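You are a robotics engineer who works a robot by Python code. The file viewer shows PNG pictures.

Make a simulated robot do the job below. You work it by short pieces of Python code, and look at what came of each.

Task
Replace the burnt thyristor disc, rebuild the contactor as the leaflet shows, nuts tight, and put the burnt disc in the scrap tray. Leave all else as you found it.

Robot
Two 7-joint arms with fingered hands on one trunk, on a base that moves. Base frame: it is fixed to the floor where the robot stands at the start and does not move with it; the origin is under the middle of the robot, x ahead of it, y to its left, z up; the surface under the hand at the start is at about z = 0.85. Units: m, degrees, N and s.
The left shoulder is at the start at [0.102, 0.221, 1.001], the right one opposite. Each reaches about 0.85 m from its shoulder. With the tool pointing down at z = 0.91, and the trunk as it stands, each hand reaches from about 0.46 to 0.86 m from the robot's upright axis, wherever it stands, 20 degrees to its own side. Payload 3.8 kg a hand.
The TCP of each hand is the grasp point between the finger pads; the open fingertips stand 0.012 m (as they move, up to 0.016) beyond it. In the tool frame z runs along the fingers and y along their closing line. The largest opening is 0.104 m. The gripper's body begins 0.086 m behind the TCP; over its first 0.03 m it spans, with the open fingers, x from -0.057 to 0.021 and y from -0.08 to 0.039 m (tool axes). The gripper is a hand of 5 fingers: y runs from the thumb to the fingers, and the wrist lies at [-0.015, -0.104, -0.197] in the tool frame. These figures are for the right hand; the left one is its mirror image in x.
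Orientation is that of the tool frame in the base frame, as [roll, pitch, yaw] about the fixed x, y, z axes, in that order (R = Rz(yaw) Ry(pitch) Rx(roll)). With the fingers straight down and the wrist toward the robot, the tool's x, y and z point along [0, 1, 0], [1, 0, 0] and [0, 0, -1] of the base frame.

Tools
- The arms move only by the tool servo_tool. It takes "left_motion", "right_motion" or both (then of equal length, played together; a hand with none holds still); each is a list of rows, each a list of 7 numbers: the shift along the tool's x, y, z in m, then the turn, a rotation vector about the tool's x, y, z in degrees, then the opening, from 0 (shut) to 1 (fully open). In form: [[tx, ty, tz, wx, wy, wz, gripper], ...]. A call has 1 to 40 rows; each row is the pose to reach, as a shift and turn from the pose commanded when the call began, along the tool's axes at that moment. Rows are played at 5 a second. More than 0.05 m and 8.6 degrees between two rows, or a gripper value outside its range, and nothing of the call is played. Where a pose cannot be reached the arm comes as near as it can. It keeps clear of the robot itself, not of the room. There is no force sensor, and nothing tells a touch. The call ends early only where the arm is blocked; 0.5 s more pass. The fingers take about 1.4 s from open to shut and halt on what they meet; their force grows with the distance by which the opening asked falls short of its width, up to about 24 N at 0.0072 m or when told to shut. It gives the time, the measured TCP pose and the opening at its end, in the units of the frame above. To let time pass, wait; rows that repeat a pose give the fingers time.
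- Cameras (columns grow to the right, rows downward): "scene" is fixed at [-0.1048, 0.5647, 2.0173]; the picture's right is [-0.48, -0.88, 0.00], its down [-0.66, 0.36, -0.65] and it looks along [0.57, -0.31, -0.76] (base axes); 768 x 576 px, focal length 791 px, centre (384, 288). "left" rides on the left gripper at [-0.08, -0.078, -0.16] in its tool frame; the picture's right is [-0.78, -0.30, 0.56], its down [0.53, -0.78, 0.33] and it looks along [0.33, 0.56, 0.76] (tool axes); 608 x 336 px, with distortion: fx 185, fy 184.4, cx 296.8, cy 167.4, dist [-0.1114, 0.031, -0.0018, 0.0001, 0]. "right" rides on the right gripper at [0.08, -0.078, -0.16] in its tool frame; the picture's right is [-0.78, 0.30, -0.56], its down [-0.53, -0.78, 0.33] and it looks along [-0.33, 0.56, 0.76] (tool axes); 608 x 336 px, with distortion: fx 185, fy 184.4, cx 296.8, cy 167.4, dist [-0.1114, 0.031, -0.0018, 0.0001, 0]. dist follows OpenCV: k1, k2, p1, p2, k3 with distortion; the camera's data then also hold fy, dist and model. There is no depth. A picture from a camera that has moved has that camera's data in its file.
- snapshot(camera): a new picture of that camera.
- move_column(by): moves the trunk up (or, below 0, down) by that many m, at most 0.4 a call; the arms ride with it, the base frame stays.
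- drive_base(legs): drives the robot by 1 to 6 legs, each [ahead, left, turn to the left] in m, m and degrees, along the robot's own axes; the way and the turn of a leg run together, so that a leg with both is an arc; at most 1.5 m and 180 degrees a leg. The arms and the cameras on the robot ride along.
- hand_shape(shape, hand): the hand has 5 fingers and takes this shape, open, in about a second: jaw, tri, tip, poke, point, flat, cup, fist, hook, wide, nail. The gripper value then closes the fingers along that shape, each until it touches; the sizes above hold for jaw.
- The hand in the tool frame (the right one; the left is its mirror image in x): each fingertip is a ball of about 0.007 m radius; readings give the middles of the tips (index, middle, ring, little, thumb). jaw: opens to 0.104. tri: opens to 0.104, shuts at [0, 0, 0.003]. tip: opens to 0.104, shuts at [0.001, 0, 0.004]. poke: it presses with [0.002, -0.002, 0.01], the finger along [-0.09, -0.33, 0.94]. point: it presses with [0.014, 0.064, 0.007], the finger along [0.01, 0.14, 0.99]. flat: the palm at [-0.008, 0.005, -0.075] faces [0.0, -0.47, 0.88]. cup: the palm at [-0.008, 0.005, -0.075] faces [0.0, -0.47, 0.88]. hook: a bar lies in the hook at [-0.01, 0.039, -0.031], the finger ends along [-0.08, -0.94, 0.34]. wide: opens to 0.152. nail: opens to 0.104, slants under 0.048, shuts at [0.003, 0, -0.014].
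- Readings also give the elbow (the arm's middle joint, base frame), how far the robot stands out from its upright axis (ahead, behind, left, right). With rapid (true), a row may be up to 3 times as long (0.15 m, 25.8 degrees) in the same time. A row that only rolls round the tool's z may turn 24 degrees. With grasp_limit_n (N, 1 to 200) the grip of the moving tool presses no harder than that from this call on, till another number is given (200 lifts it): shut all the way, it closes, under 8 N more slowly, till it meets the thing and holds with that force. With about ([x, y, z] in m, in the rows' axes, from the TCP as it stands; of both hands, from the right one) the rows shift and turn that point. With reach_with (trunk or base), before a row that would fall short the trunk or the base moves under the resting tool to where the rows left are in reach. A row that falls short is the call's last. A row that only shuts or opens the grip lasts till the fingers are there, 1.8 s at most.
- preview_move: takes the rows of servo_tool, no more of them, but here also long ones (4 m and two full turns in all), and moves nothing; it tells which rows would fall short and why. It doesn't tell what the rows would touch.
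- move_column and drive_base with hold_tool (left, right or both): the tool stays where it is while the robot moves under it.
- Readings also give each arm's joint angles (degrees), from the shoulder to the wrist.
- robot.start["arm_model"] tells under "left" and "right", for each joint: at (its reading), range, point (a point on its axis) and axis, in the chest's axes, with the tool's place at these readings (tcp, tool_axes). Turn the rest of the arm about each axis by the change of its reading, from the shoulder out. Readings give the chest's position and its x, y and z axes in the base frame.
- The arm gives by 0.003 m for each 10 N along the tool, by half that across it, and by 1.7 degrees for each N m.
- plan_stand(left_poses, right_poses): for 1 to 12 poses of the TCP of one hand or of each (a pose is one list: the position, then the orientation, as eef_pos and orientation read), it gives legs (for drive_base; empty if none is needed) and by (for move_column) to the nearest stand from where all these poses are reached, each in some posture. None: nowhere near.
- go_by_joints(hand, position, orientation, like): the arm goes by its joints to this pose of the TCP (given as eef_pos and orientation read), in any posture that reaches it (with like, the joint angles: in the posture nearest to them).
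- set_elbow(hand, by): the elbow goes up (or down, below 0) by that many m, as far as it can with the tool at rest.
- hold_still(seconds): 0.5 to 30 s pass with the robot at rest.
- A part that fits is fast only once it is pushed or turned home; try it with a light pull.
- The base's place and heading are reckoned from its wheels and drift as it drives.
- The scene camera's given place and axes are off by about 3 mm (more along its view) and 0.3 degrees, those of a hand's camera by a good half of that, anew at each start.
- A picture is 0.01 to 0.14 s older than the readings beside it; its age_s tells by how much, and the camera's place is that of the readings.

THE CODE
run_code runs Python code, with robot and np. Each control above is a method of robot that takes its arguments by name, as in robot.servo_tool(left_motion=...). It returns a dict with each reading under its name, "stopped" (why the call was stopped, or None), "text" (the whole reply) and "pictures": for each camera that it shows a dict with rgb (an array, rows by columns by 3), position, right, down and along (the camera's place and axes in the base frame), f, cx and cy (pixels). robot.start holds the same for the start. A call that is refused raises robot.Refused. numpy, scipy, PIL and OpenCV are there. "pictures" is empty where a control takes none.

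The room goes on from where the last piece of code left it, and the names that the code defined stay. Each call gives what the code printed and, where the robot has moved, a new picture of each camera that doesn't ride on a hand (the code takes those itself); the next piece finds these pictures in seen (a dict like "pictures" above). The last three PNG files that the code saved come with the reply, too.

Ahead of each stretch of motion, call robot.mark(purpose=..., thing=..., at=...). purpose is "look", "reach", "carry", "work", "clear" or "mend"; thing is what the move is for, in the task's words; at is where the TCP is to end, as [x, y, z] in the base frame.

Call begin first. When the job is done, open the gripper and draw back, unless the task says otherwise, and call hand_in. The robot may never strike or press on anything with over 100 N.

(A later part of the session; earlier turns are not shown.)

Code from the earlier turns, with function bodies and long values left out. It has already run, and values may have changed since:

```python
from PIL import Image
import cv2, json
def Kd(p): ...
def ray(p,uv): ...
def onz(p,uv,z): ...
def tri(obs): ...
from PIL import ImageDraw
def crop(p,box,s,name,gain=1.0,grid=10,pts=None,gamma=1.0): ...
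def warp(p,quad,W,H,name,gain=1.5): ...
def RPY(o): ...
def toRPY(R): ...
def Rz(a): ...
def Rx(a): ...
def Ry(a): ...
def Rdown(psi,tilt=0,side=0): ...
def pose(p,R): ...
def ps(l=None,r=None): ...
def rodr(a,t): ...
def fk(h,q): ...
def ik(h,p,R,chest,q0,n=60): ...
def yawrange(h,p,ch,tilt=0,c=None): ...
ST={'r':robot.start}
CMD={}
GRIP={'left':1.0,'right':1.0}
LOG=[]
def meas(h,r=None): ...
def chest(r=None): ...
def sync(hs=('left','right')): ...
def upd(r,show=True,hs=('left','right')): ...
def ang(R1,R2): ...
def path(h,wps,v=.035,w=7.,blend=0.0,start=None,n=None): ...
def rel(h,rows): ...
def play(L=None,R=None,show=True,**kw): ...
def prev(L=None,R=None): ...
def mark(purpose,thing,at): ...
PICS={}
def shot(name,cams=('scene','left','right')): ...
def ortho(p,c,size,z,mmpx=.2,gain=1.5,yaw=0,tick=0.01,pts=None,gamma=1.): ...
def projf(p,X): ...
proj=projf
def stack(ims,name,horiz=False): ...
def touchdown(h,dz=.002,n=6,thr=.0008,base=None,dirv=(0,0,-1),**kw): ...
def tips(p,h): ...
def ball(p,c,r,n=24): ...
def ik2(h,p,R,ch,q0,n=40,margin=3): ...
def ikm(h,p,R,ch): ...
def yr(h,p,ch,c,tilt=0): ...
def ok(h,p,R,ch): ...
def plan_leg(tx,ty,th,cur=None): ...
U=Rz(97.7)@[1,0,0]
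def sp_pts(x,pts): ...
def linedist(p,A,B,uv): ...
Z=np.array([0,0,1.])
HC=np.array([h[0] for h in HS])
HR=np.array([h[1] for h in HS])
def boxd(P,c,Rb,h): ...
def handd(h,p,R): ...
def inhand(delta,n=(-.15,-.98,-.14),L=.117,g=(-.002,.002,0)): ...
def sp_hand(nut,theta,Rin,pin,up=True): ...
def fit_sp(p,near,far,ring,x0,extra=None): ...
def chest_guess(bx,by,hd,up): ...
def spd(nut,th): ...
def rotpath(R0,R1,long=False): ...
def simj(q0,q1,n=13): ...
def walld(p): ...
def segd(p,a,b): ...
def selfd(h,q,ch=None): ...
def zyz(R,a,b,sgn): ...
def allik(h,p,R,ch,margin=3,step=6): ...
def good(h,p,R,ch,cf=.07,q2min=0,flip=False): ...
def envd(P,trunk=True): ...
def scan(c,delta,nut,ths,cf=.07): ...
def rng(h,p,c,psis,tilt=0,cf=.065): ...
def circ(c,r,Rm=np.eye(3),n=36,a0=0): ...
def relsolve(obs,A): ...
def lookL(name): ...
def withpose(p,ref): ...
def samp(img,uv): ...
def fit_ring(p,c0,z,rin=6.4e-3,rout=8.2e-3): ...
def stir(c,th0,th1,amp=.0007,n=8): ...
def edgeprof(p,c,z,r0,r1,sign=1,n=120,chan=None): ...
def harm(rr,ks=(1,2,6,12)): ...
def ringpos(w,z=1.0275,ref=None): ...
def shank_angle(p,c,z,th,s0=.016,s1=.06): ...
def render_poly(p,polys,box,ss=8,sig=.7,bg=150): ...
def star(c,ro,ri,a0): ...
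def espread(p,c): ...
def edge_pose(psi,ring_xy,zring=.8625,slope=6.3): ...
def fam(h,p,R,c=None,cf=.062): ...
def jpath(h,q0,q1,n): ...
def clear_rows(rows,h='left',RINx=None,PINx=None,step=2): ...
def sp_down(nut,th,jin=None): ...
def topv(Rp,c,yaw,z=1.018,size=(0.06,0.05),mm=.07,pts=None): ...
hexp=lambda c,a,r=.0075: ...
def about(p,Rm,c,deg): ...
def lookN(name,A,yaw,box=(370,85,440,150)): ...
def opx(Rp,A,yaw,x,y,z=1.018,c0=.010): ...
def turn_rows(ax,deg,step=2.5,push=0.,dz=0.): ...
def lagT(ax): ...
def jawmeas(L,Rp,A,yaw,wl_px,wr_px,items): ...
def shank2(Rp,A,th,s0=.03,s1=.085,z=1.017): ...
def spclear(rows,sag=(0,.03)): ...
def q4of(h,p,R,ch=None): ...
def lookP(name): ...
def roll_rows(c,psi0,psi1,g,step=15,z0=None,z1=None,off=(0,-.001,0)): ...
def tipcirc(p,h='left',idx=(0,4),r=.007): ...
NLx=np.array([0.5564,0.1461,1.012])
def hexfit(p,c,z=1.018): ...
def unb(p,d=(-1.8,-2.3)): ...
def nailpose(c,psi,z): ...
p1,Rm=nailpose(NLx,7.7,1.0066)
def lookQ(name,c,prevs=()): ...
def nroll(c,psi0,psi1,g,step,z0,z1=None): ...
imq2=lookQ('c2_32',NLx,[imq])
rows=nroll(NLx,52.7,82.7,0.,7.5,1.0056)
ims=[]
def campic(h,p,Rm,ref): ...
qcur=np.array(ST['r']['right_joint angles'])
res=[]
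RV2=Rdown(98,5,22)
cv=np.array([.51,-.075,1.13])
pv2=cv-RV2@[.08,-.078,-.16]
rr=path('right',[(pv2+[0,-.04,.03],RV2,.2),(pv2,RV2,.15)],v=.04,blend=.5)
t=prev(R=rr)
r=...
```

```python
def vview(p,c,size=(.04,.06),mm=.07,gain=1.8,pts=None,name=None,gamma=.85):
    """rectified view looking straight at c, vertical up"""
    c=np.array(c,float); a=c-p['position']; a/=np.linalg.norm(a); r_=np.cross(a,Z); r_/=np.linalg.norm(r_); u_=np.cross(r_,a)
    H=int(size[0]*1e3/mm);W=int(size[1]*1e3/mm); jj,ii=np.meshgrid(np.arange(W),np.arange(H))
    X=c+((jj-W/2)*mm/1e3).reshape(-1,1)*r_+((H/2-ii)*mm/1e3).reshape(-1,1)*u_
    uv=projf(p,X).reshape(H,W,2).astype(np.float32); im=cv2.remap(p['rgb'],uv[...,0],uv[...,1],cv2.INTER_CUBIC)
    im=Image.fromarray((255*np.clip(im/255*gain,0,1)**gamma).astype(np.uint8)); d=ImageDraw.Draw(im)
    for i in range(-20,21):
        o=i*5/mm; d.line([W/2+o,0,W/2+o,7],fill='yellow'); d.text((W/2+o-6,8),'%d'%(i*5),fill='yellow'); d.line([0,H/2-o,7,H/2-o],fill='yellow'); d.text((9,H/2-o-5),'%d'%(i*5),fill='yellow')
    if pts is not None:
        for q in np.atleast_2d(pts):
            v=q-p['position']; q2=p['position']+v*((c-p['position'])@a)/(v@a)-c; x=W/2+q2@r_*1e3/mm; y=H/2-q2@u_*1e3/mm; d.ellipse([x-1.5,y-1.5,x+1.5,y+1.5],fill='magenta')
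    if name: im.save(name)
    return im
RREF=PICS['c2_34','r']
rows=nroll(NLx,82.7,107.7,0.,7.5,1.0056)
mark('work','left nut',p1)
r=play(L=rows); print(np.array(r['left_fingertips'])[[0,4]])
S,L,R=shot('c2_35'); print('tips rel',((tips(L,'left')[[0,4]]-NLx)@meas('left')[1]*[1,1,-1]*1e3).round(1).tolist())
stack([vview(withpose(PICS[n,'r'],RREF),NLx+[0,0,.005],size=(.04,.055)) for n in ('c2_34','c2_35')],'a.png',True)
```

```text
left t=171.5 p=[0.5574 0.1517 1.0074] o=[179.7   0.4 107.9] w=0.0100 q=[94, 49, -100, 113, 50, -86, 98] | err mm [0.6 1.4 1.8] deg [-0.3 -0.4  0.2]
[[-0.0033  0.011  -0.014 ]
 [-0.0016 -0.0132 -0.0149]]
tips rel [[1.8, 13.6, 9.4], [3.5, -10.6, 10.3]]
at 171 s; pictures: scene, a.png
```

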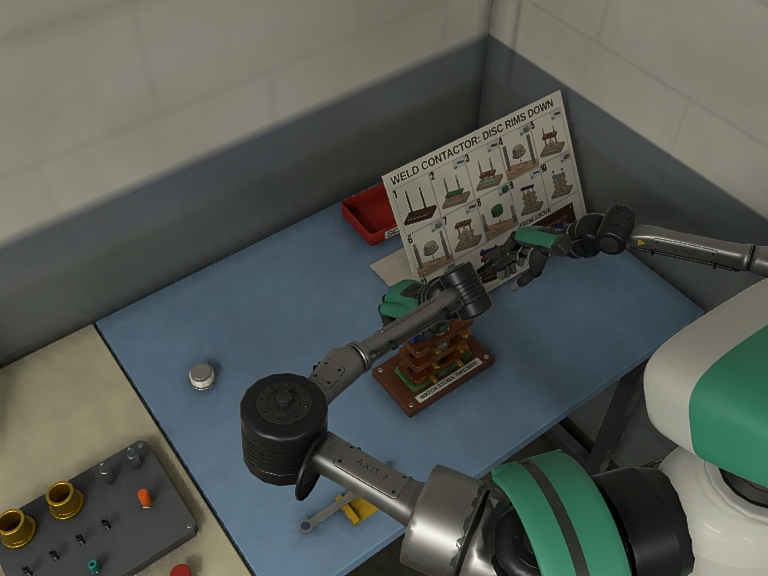

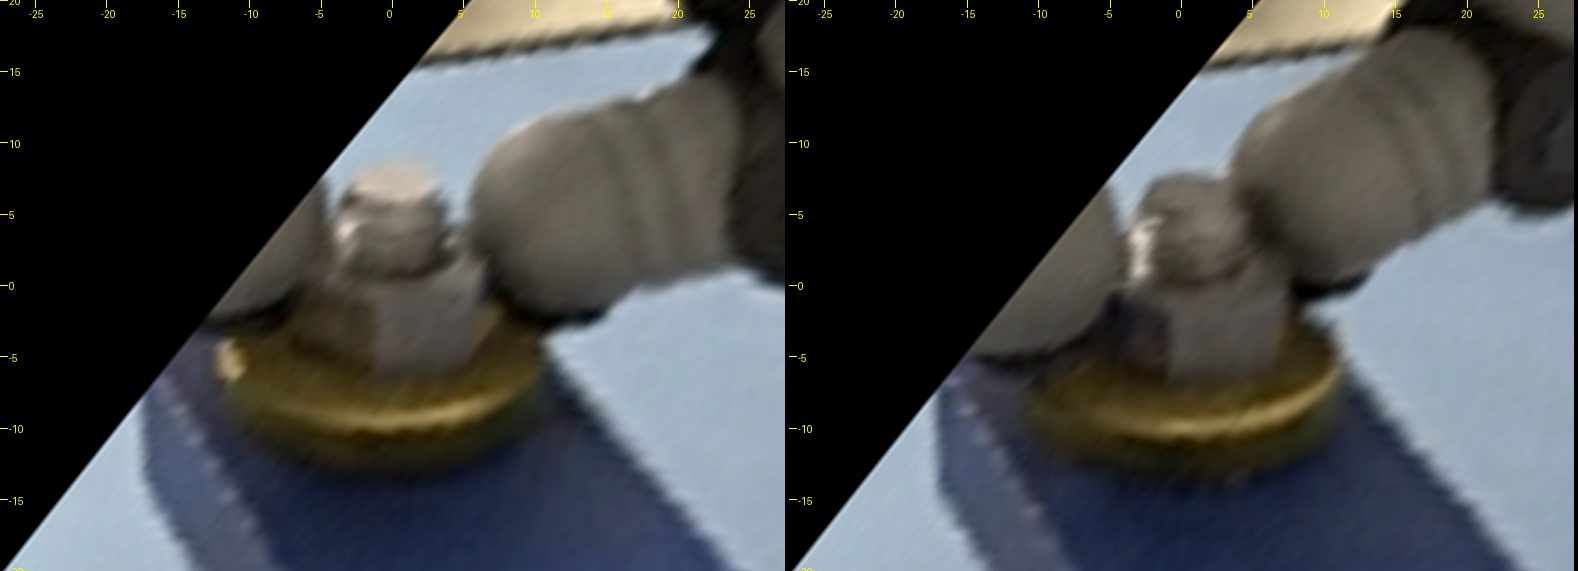

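```python
BIAS=np.array([.0003,.0,0]); OFFN=np.array([-.0025,-.001,0])
rows=nroll(NLx,107.7,127.7,0.,7.5,1.005,1.0025)
r=play(L=rows); print(np.array(r['left_fingertips'])[[0,4]])
S,L,R=shot('c2_36'); print('tips rel',((tips(L,'left')[[0,4]]-NLx)@meas('left')[1]*[1,1,-1]*1e3).round(1).tolist())
rows=nroll(NLx,127.7,152.7,0.,6,1.0025)
r=play(L=rows,grasp_limit_n=18); print(np.array(r['left_fingertips'])[[0,4]])
S,L,R=shot('c2_37'); print('tips rel',((tips(L,'left')[[0,4]]-NLx)@meas('left')[1]*[1,1,-1]*1e3).round(1).tolist())
stack([vview(withpose(PICS[n,'r'],RREF),NLx+[0,0,.005],size=(.04,.055)) for n in ('c2_36','c2_37')],'a.png',True)
stack([crop(PICS[n,'l'],(270,170,325,225),13,None,gain=1.8,grid=5) for n in ('c2_36','c2_37')],'b.png',True)
```

```text
left t=172.6 p=[0.5565 0.1483 1.004 ] o=[179.8   0.2 127.9] w=0.0098 q=[94, 41, -99, 107, 55, -98, 115] | err mm [ 0.5 -0.4  1.5] deg [-0.  -0.3  0.2]
[[-0.0033  0.011  -0.014 ]
 [-0.0028 -0.0126 -0.0147]]
tips rel [[-1.6, 12.4, 6.0], [-1.1, -11.2, 6.7]]
left t=174.2 p=[0.5549 0.148  1.0053] o=[179.8   0.3 152.7] w=0.0101 q=[96, 33, -101, 96, 66, -108, 135] | err mm [-0.  -0.1  2.8] deg [ 0.  -0.4  0. ]
[[-0.0048  0.0113 -0.0138]
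 [-0.0022 -0.0133 -0.0154]]
tips rel [[-2.6, 12.3, 7.1], [0.0, -12.3, 8.7]]
at 174 s; pictures: scene, a.png, b.png
```

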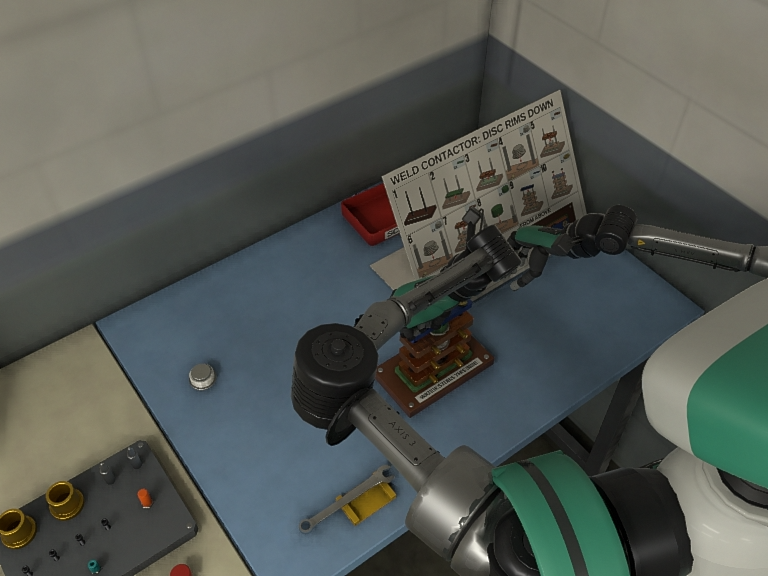

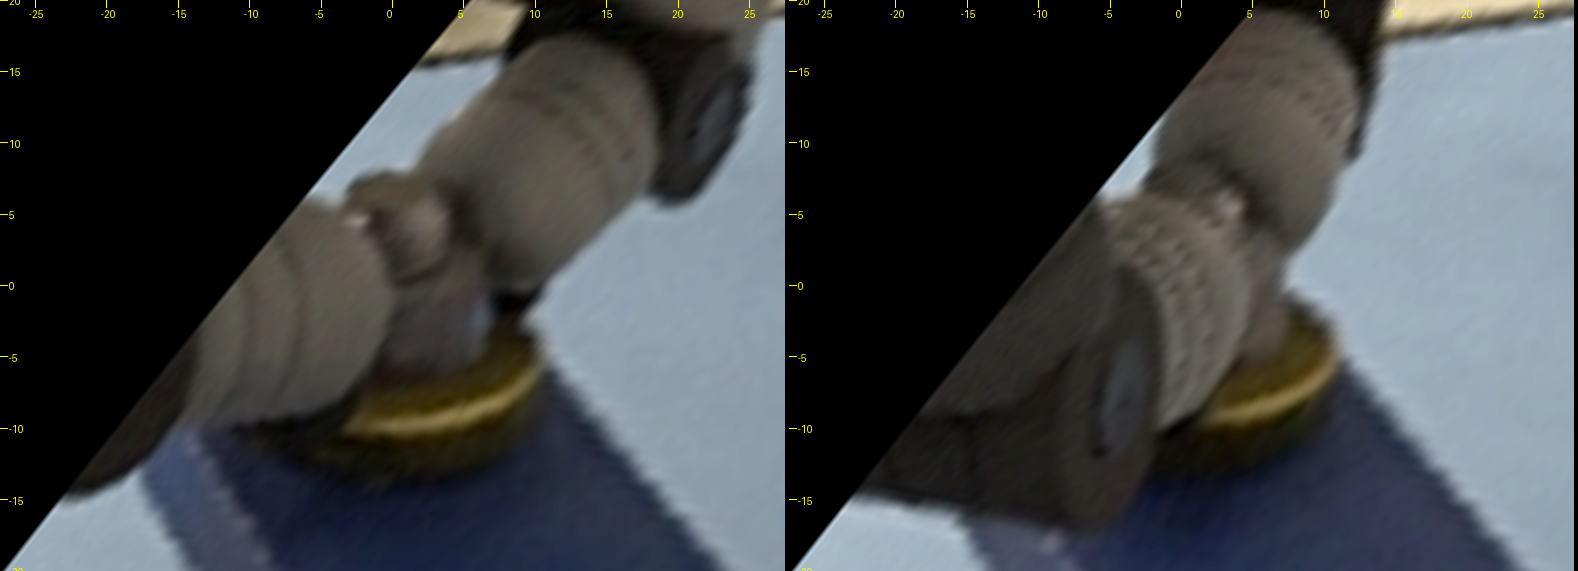

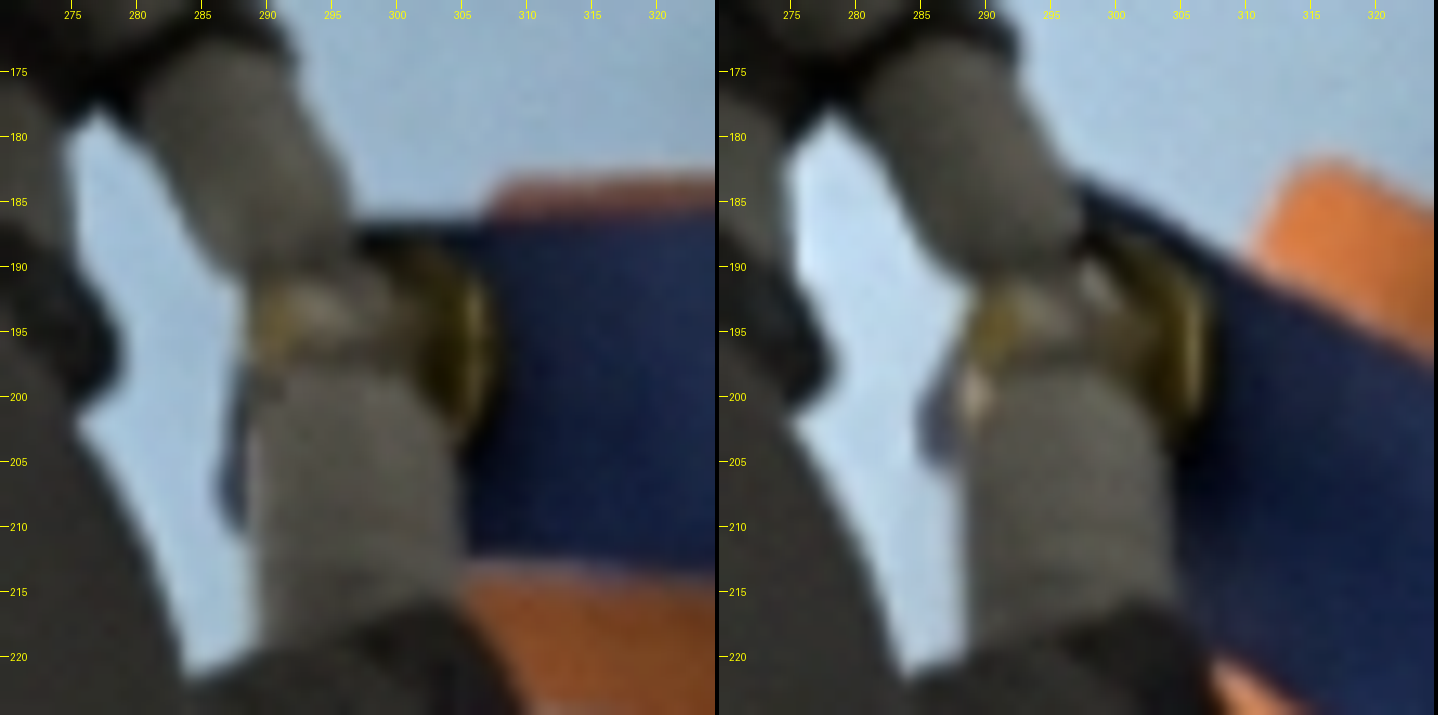

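```python
rows=nroll(NLx,152.7,177.7,0.,8,1.0025)
r=play(L=rows); print(np.array(r['left_fingertips'])[[0,4]])
pe,Re,_=rows[-1]
back=[(pe+[0,0,.002],Re,.2)]+nroll(NLx,177.7,87.7,.2,18,1.008,1.008)
r=play(L=back); print(np.array(r['left_fingertips'])[[0,4]])
S,L,R=shot('c2_38')
stack([vview(withpose(PICS[n,'r'],RREF),NLx+[0,0,.005],size=(.04,.055)) for n in ('c2_34','c2_38')],'a.png',True)
```

```text
left t=175.7 p=[0.5559 0.1471 1.0062] o=[179.7   0.  177.9] w=0.0098 q=[103, 24, -112, 82, 86, -108, 154] | err mm [ 1.7 -0.1  3.7] deg [ 0.3 -0.   0.2]
[[-0.0048  0.0113 -0.0138]
 [-0.0022 -0.0133 -0.0154]]
Traceback (most recent call last):
  File "code148", line 5, in <module>
    r=play(L=back); print(np.array(r['left_fingertips'])[[0,4]])
  File "code8", line 49, in play
    r=robot.servo_tool(**{h+'_motion':rel(h,x[i:i+40]) for h,x in d.items()},**kw)
Refused: row 2 steps farther than a row can; nothing moved
at 176 s; pictures: scene
```

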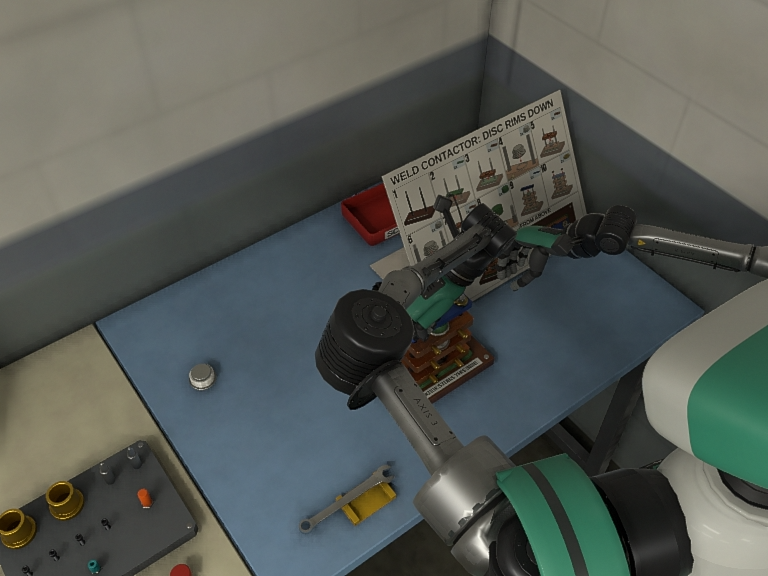

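```python
back=[(pe+[0,0,.0055],Re,.2)]+nroll(NLx,177.7,87.7,.2,18,1.008,1.008)
r=play(L=back); print(np.array(r['left_fingertips'])[[0,4]])
S,L,R=shot('c2_38')
stack([vview(withpose(PICS[n,'r'],RREF),NLx+[0,0,.005],size=(.04,.055)) for n in ('c2_34','c2_38')],'a.png',True)
```

```text
left t=177.6 p=[0.5583 0.1486 1.0083] o=[179.9  -0.4  87.6] w=0.0212 q=[115, 50, -123, 116, 57, -63, 86] | err mm [0.5 0.  0.3] deg [ 0.4 -0.1 -0.1]
[[-0.0026  0.017  -0.0143]
 [-0.0014 -0.0181 -0.0158]]
at 178 s; pictures: scene, a.png
```

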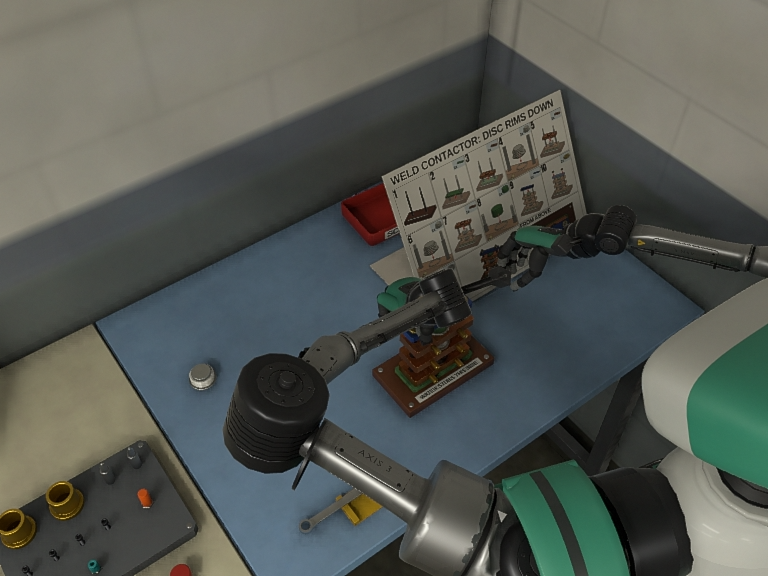

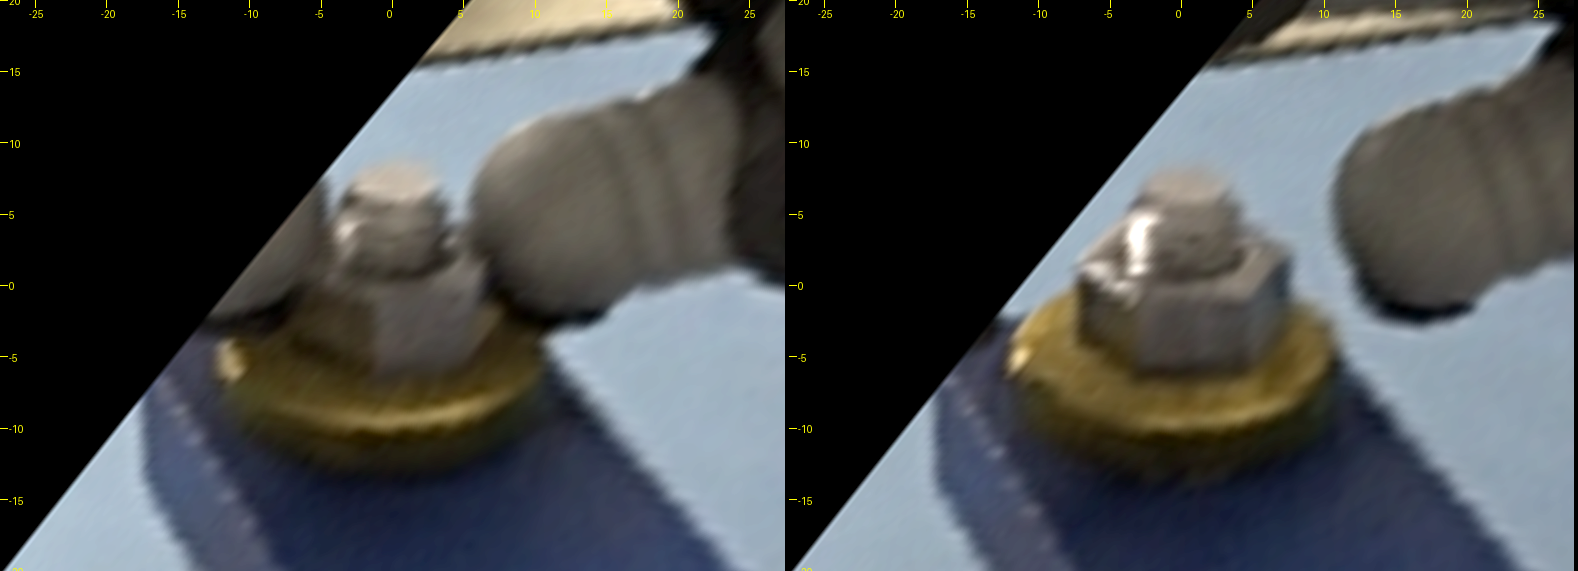

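```python
def stroke(c,psi_from,psi0,psi1,zopen,zgrip,psi_back=None,lim=18,step=12,gopen=.2,rise=0.):
    rows=[]
    if abs(psi_from-psi0)>.5: rows+=nroll(c,psi_from,psi0,gopen,22,zopen,zopen)
    p,Rm=nailpose(c,psi0,zopen)
    rows+=[(p,Rm,0.)]
    p,Rm=nailpose(c,psi0,zgrip); rows+=[(p,Rm,0.)]
    rows+=nroll(c,psi0,psi1,0.,step,zgrip,zgrip+rise)
    r=play(L=rows,grasp_limit_n=lim); ft=np.array(r['left_fingertips'])[[0,4]]
    print('   tips rel',(((ft@meas('left')[1].T+meas('left')[0])-c)@meas('left')[1]*[1,1,-1]*1e3).round(1).tolist())
    if psi_back is not None:
        p,Rm=nailpose(c,psi1,zopen+rise)
        play(L=[(p,Rm,gopen)]+nroll(c,psi1,psi_back,gopen,22,zopen+rise,zopen+rise),show=False)
def side(name,c,prevs=(),ref=None,size=(.04,.05)):
    S,L,R=shot(name); im=vview(withpose(R,ref or RREF),np.array(c)+[0,0,.005],size=size); stack(list(prevs)+[im],'a.png',True); return im
ims0=vview(withpose(PICS['c2_38','r'],RREF),NLx+[0,0,.005],size=(.04,.05))
p,Rm=nailpose(NLx,87.7,1.007); CMDz=1.007
mark('work','left nut',p)
stroke(NLx,87.7,-5.8,178,1.007,1.003,87.7)
ims1=side('c2_39',NLx,[ims0])
```

```text
left t=184.3 p=[0.5559 0.1471 1.0071] o=[-179.8    0.3  178. ] w=0.0069 q=[105, 23, -115, 82, 89, -106, 155] | err mm [ 1.7 -0.1  4.1] deg [-0.2 -0.3 -0. ]
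   tips rel [[-4.4, 10.6, 8.5], [-3.3, -11.8, 10.5]]
at 186 s; pictures: scene, a.png
```

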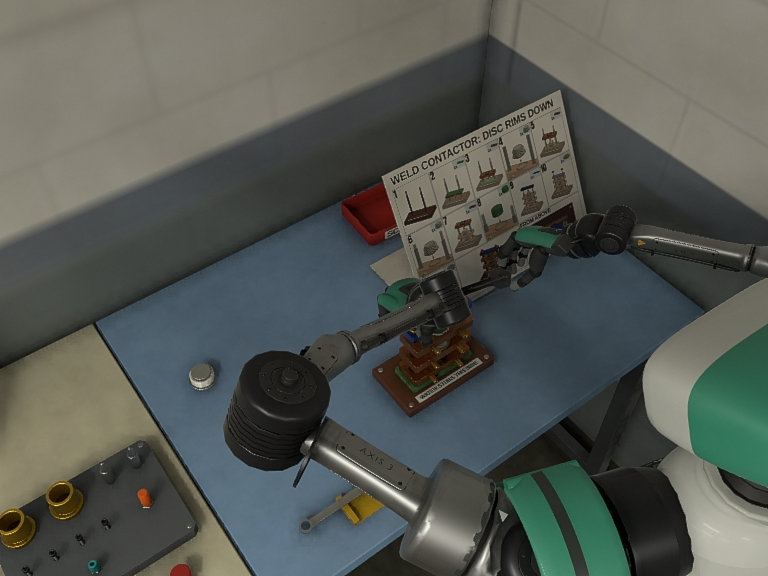

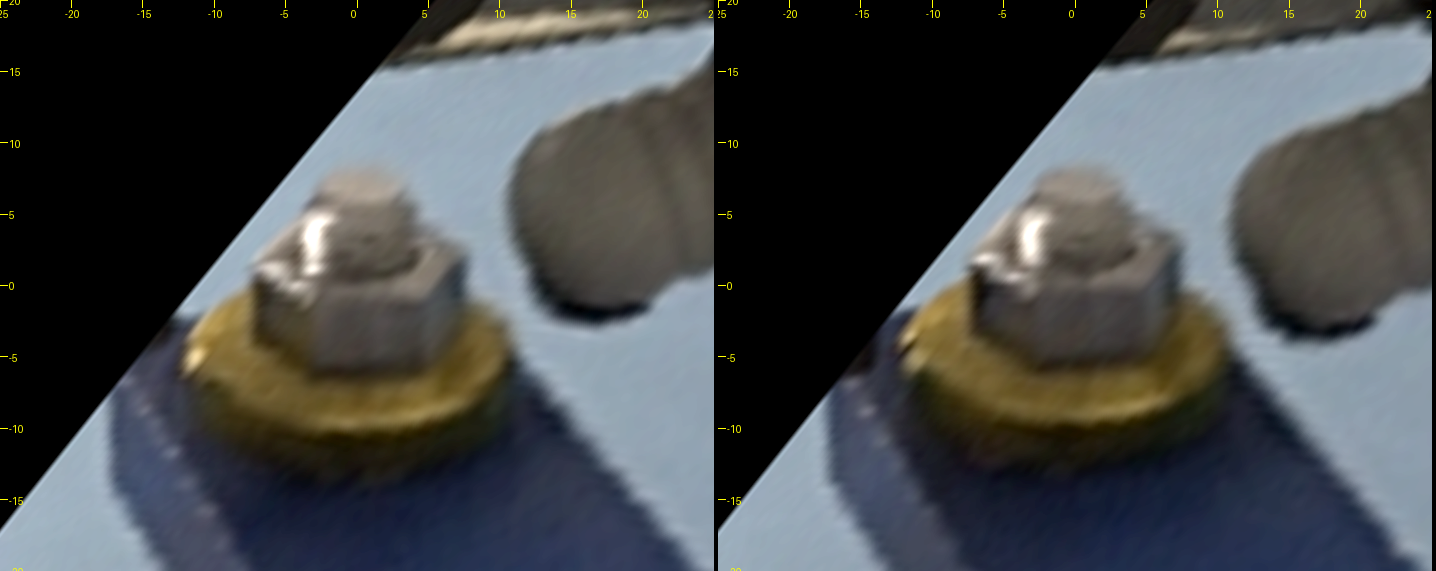

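```python
OFFN=np.array([-.004,-.001,0]); BIAS=np.array([0.,.0,0])
p,Rm=nailpose(NLx,87.7,1.0075); 
def nroll2(c,psi0,psi1,g,step,z0,z1=None):
    rows=nroll(c,psi0,psi1,g,step,z0,z1)
    return rows
play(L=[(p,Rm,.2)],show=False)
stroke(NLx,87.7,-5.8,177,1.0075,1.0038,-5.8,lim=16,rise=.0006)
stroke(NLx,-5.8,-5.8,177,1.0081,1.0046,87.7,lim=16,rise=.0006)
ims2=side('c2_40',NLx,[ims1])
```

```text
left t=193.2 p=[0.5529 0.1471 1.0075] o=[180.    0.2 177.1] w=0.0078 q=[105, 24, -114, 84, 88, -106, 154] | err mm [ 0.4 -0.2  3.1] deg [-0.  -0.2  0.1]
   tips rel [[-0.4, 10.7, 9.9], [-2.0, -12.5, 10.3]]
left t=201.2 p=[0.553  0.1469 1.0095] o=[179.9   0.5 177.3] w=0.0075 q=[107, 23, -116, 84, 89, -105, 155] | err mm [ 0.5 -0.4  4.3] deg [ 0.1 -0.5  0.3]
   tips rel [[-1.4, 11.2, 10.3], [-0.4, -12.8, 14.1]]
at 203 s; pictures: scene, a.png
```

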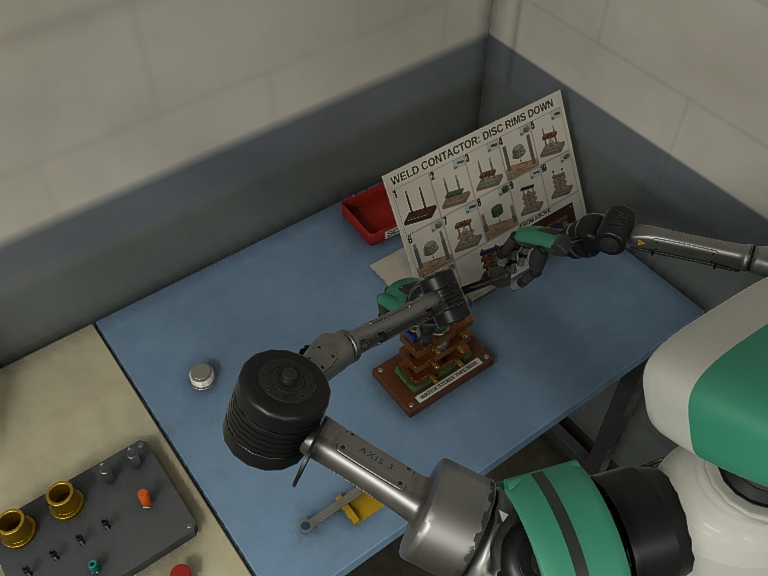

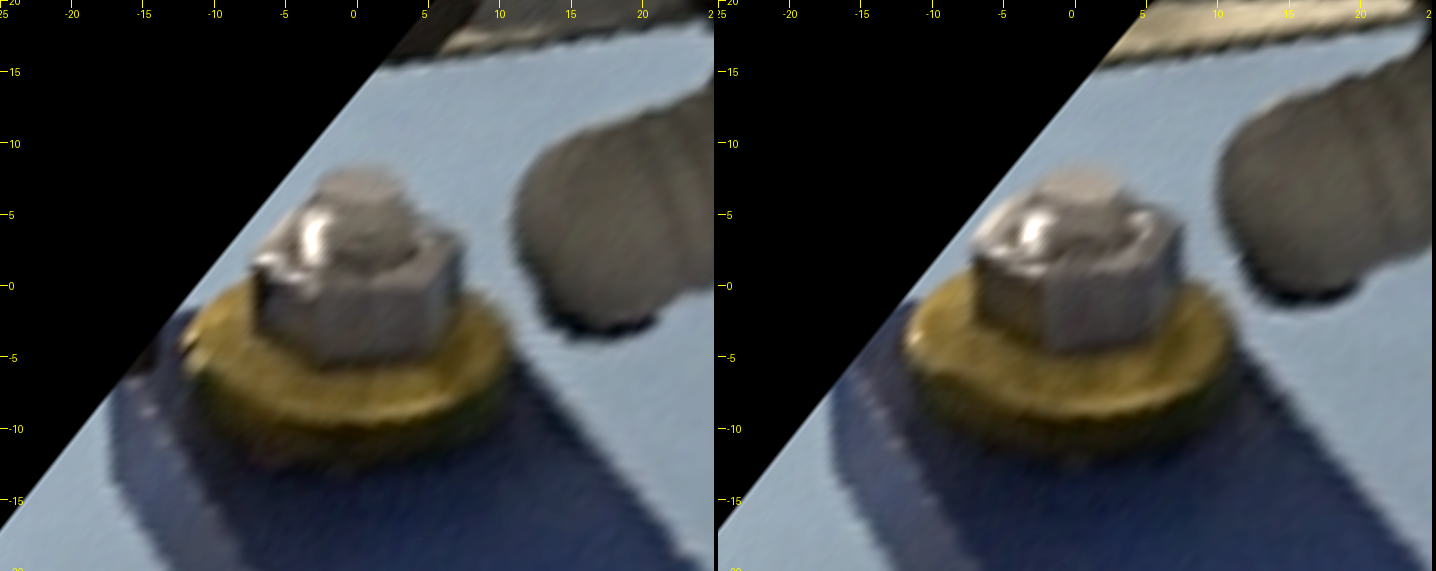

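```python
p,Rm=CMD['left']
PT=np.array([-.014,.063,0.])
pp=NLx+[.024,0,.03]-Rm@PT
mark('reach','left nut',pp-[0,0,.02])
rows=path('left',[(p+[0,0,.028],Rm,.3,.02),(pp+[0,0,.004],Rm,.3)],blend=.3)
t=prev(L=rows); print(t[:100])
r=play(L=rows)
r=upd(robot.hand_shape(shape='point',hand='left'),hs=('left',)); GRIP['left']=1.0
print(np.array(r['left_fingertips']))
S,L,R=shot('c2_41'); crop(R,(0,0,304,200),4,'a.png',gain=1.6,grid=20); crop(L,(200,100,400,280),5,'b.png',gain=1.6,grid=20)
```

```text
every row is in reach
left fingertips at the last pose, as now bent (base frame): [[0.536, 0.159, 1.
left t=204.5 p=[0.5156 0.1614 1.0468] o=[180.   -0.2  87.6] w=0.0307 q=[124, 57, -124, 126, 61, -68, 86] | err mm [-2.4 -1.2  0.8] deg [ 0.2 -0.  -0.1]
left t=206.1 p=[0.5158 0.1615 1.0465] o=[-179.9   -0.1   87.7] w=0.0000 q=[124, 56, -124, 126, 61, -68, 86] | err mm [-2.2 -1.1  0.5] deg [0.1 0.1 0. ]
[[-0.0139  0.0653 -0.0018]
 [ 0.0092 -0.0081 -0.0524]
 [ 0.025  -0.0104 -0.0557]
 [ 0.0383 -0.0101 -0.0615]
 [-0.0188  0.0328 -0.0265]]
at 206 s; pictures: scene, a.png, b.png
```

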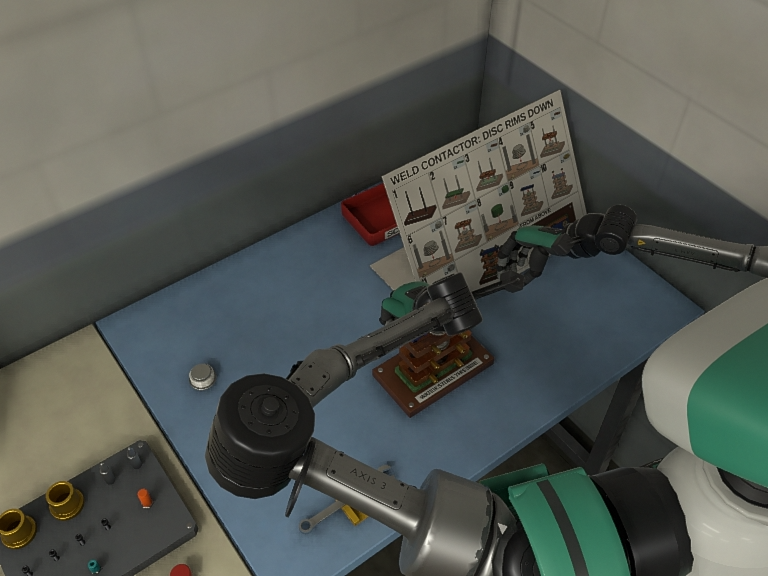

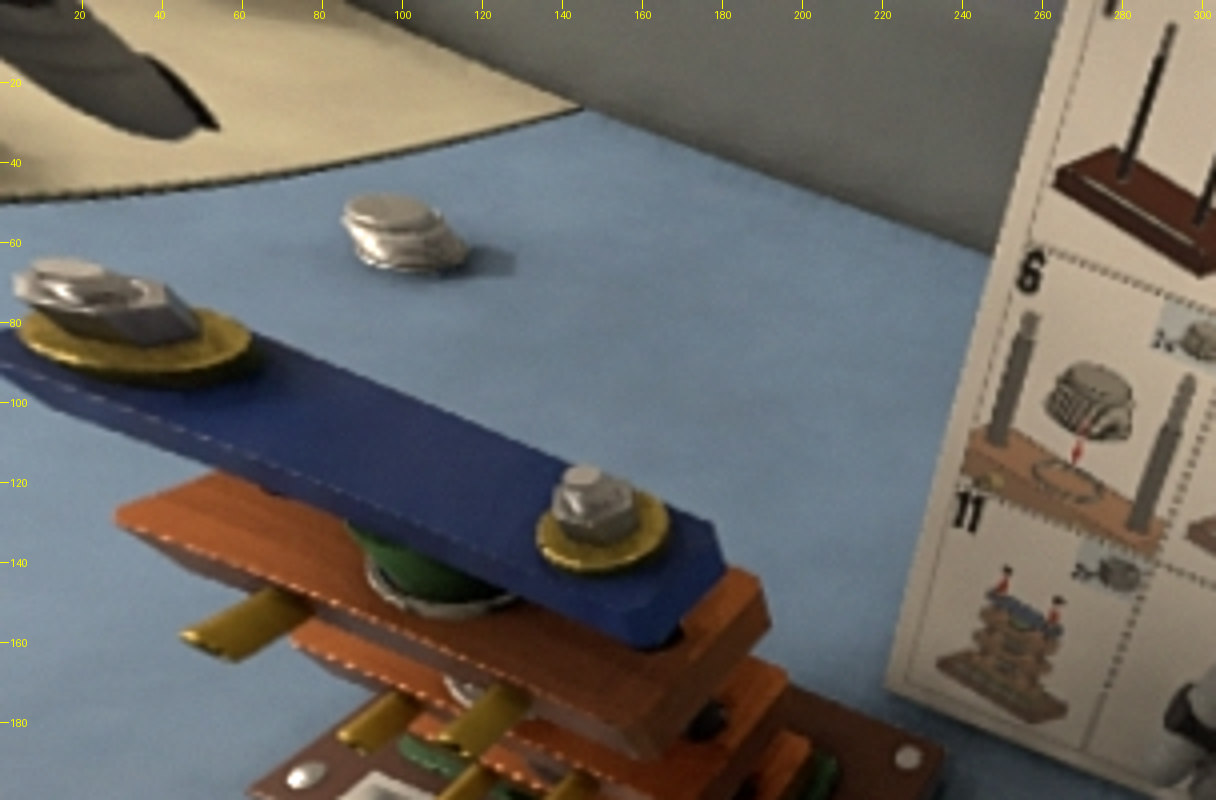

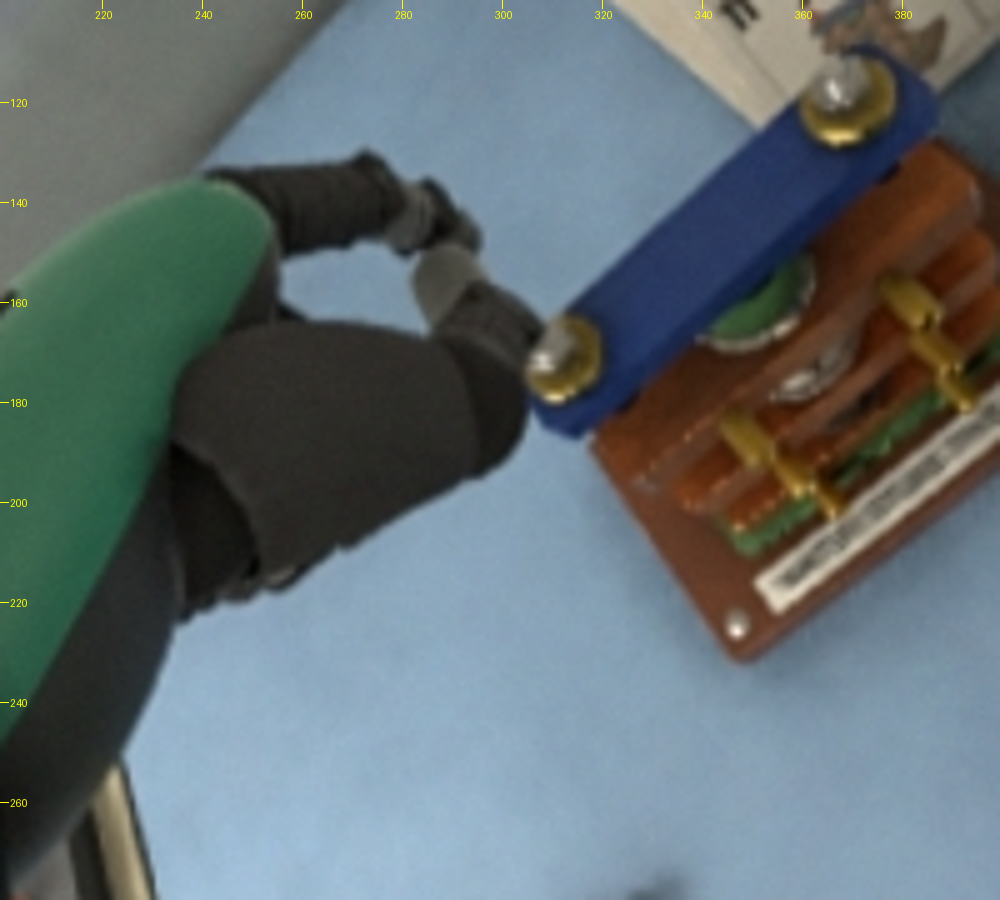

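```python
PT=np.array([-.0139,.0653,-.0018]); RP=Rdown(87.7); BP=np.array([.0012,.0006,0])
def fpose(c,a,rad,z,Rm=None):
    Rm=RP if Rm is None else Rm
    return (np.array([c[0]+rad*np.cos(np.radians(a)),c[1]+rad*np.sin(np.radians(a)),z])+BP-Rm@PT,Rm,1.)
def orbit(c,a0,a1,rad,z0,z1=None,step=30):
    z1=z0 if z1 is None else z1; n=int(np.ceil(abs(a1-a0)/step))
    return [fpose(c,a0+(a1-a0)*k/n,rad,z0+(z1-z0)*k/n) for k in range(1,n+1)]
def ftip(c):
    P,Rm=meas('left'); t=np.array(ST['r']['left_fingertips'][0]); w=P+Rm@t-c
    print('  finger r %.1f a %.0f z %.1f defl'%(np.hypot(*w[:2])*1e3,np.degrees(np.arctan2(w[1],w[0])),w[2]*1e3),((t-PT)*1e3).round(1))
zf=1.0212
mark('reach','left nut',fpose(NLx,0,.011,zf)[0])
rows=path('left',[fpose(NLx,-10,.021,zf+.004)+(.012,),fpose(NLx,-5,.017,zf)+(.006,)])
r=play(L=rows+[fpose(NLx,0,.011,zf)]); ftip(NLx)
ia=side('c2_42',NLx)
mark('work','left nut',fpose(NLx,0,.011,zf)[0])
r=play(L=orbit(NLx,0,90,.011,zf,step=22.5)); ftip(NLx)
ib=side('c2_43',NLx,[ia])
```

```text
left t=207.6 p=[0.5047 0.1616 1.0193] o=[-179.9   -0.1   87.7] w=0.0000 q=[118, 58, -123, 129, 55, -68, 89] | err mm [ 0.8 -1.6 -0.1] deg [0.1 0.1 0. ]
  finger r 15.0 a -8 z 8.8 defl [-0.9  1.9  0.2]
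left t=208.9 p=[0.4926 0.1742 1.0195] o=[180.   -0.3  87.9] w=0.0963 q=[118, 61, -123, 131, 54, -69, 89] | err mm [-0.3 -0.   0.1] deg [ 0.3 -0.   0.2]
  finger r 16.8 a 122 z 5.2 defl [  2. -10.   4.]
at 209 s; pictures: scene, a.png
```

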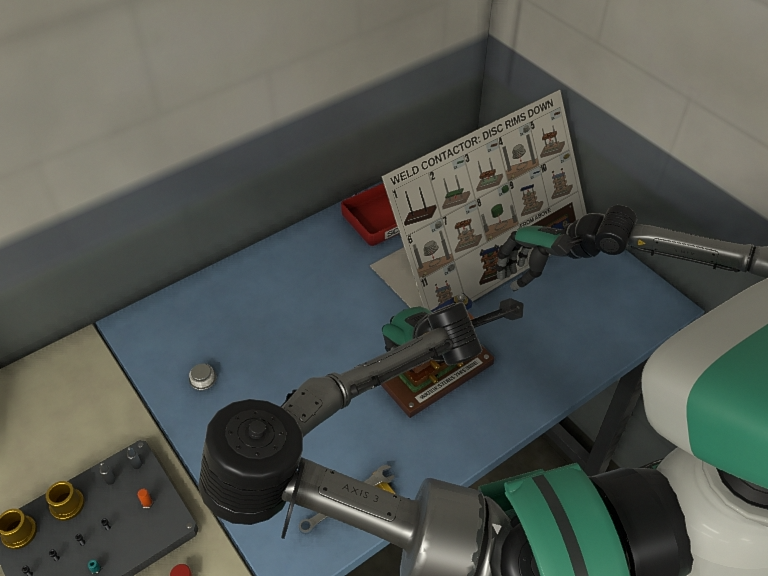

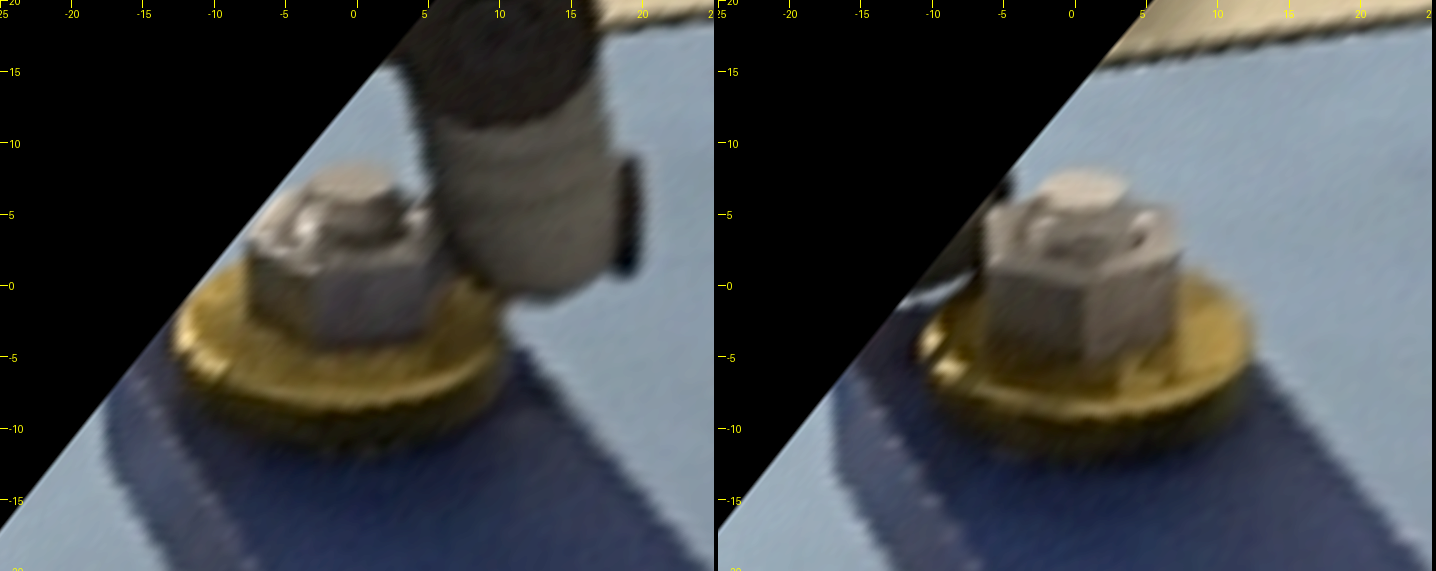

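```python
for l in LOG[-3:]: print(l['time_s'],l['left_gripper_width'],np.array(l['left_fingertips']).round(4).tolist())
print(ST['r']['text'][:1500])
S,L,R=[PICS['c2_43',k] for k in 'slr']
stack([crop(PICS['c2_42','l'],(200,100,400,280),4,None,gain=1.6,grid=20),crop(L,(200,100,400,280),4,None,gain=1.6,grid=20)],'a.png',True)
```

```text
206.1 0.0 [[-0.0139, 0.0653, -0.0018], [0.0092, -0.0081, -0.0524], [0.025, -0.0104, -0.0557], [0.0383, -0.0101, -0.0615], [-0.0188, 0.0328, -0.0265]]
207.6 0.0 [[-0.0148, 0.0672, -0.0016], [0.009, -0.007, -0.0573], [0.0254, -0.01, -0.0619], [0.037, -0.0104, -0.0667], [-0.0178, 0.0294, -0.0265]]
208.9 0.0963 [[-0.0119, 0.0553, 0.0022], [0.009, -0.007, -0.0573], [0.0254, -0.01, -0.0619], [0.037, -0.0104, -0.0667], [-0.0178, 0.0294, -0.0265]]
time_s: 208.9
left_eef_pos: [0.4926, 0.1742, 1.0195]
left_orientation: [180.0, -0.3, 87.9]
left_gripper_width: 0.0963
left_shape: point
left_fingertips: [[-0.0119, 0.0553, 0.0022], [0.009, -0.007, -0.0573], [0.0254, -0.01, -0.0619], [0.037, -0.0104, -0.0667], [-0.0178, 0.0294, -0.0265]]
left_joint angles: [118.5, 61.2, -123.2, 131.4, 53.7, -69.4, 88.6]
left_elbow: [0.2959, 0.4938, 1.3062]
right_eef_pos: [0.6049, -0.0757, 0.9615]
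right_orientation: [174.7, -22.0, 100.0]
right_gripper_width: 0.0161
right_shape: jaw
right_fingertips: [[0.0059, 0.0138, 0.0042], [-0.0107, 0.0155, 0.0032], [-0.0269, 0.0154, 0.0001], [-0.0424, 0.0172, -0.0119], [-0.0001, -0.0157, 0.0025]]
right_joint angles: [77.9, 35.7, -88.3, 81.3, -103.6, 34.5, -145.6]
right_elbow: [0.216, -0.3366, 1.1824]
left joints allow a turn about the tool's z of: [230.0, -100.0]
trunk travel left (down, up): [-0.322, 0.134]
robot x, y, heading: [0.0266, 0.0753, -11.8]
stands out: [0.658, 0.358, 0.537, 0.435]
chest position: [0.0116, 0.0812, 1.2503]
chest axes: [[0.9772, -0.2064, -0.0493], [0.2066, 0.9784, -0.0003], [0.0483, -0.0099, 0.9988]]
at 209 s; pictures: a.png
```

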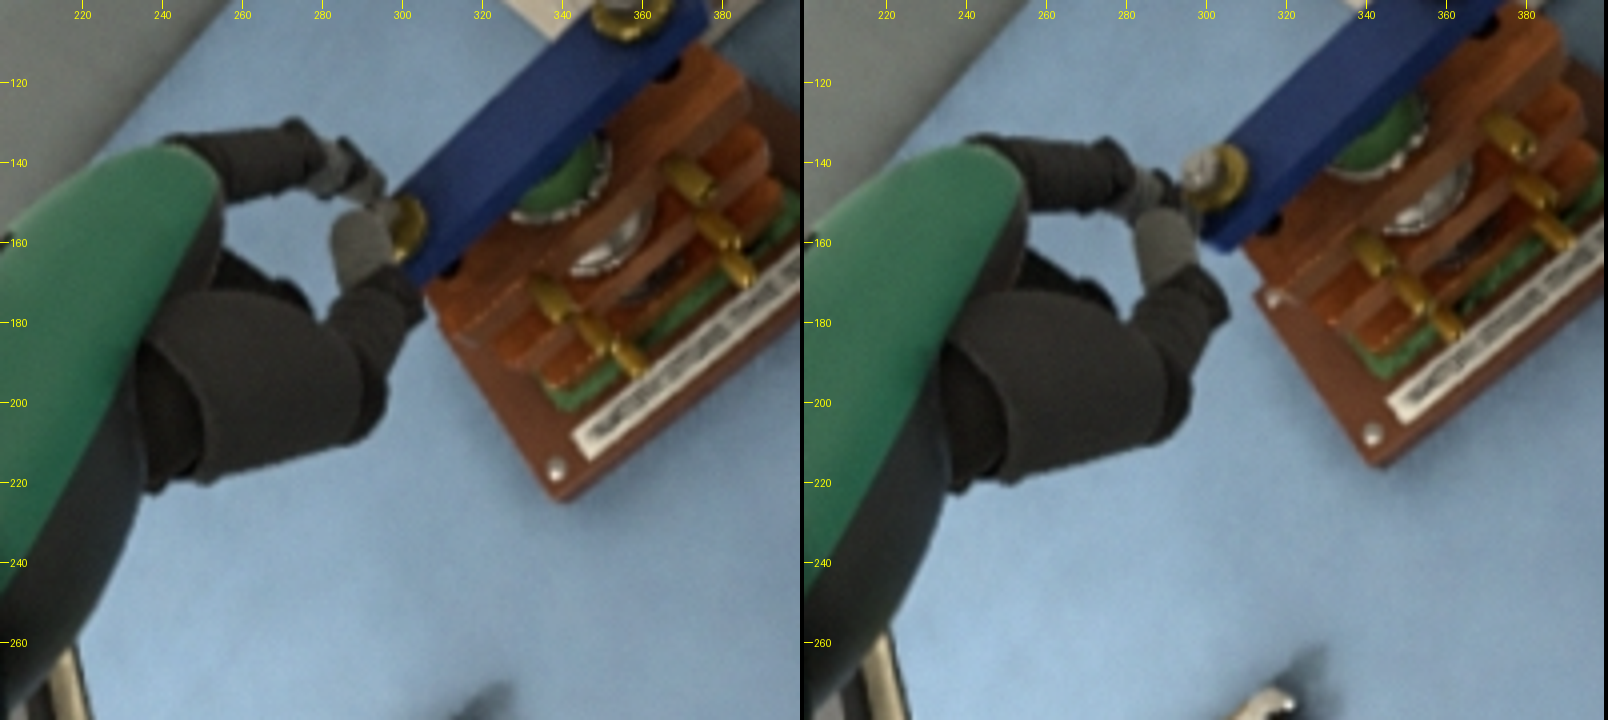

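```python
PT=np.array([-.0139,.0635,0.])
rows=[fpose(NLx,105,.012,1.0235)]+orbit(NLx,105,360,.0115,1.0235,1.024,step=26)
r=play(L=rows); ftip(NLx)
ic=side('c2_44',NLx,[ib])
```

```text
left t=211.7 p=[0.5076 0.1617 1.0244] o=[-180.    -0.2   87.6] w=0.0000 q=[117, 58, -122, 128, 55, -69, 88] | err mm [ 1.4 -1.4  0.4] deg [ 0.2 -0.  -0.1]
  finger r 14.0 a -3 z 13.8 defl [ 0.1 -0.1 -1.4]
at 212 s; pictures: scene, a.png
```

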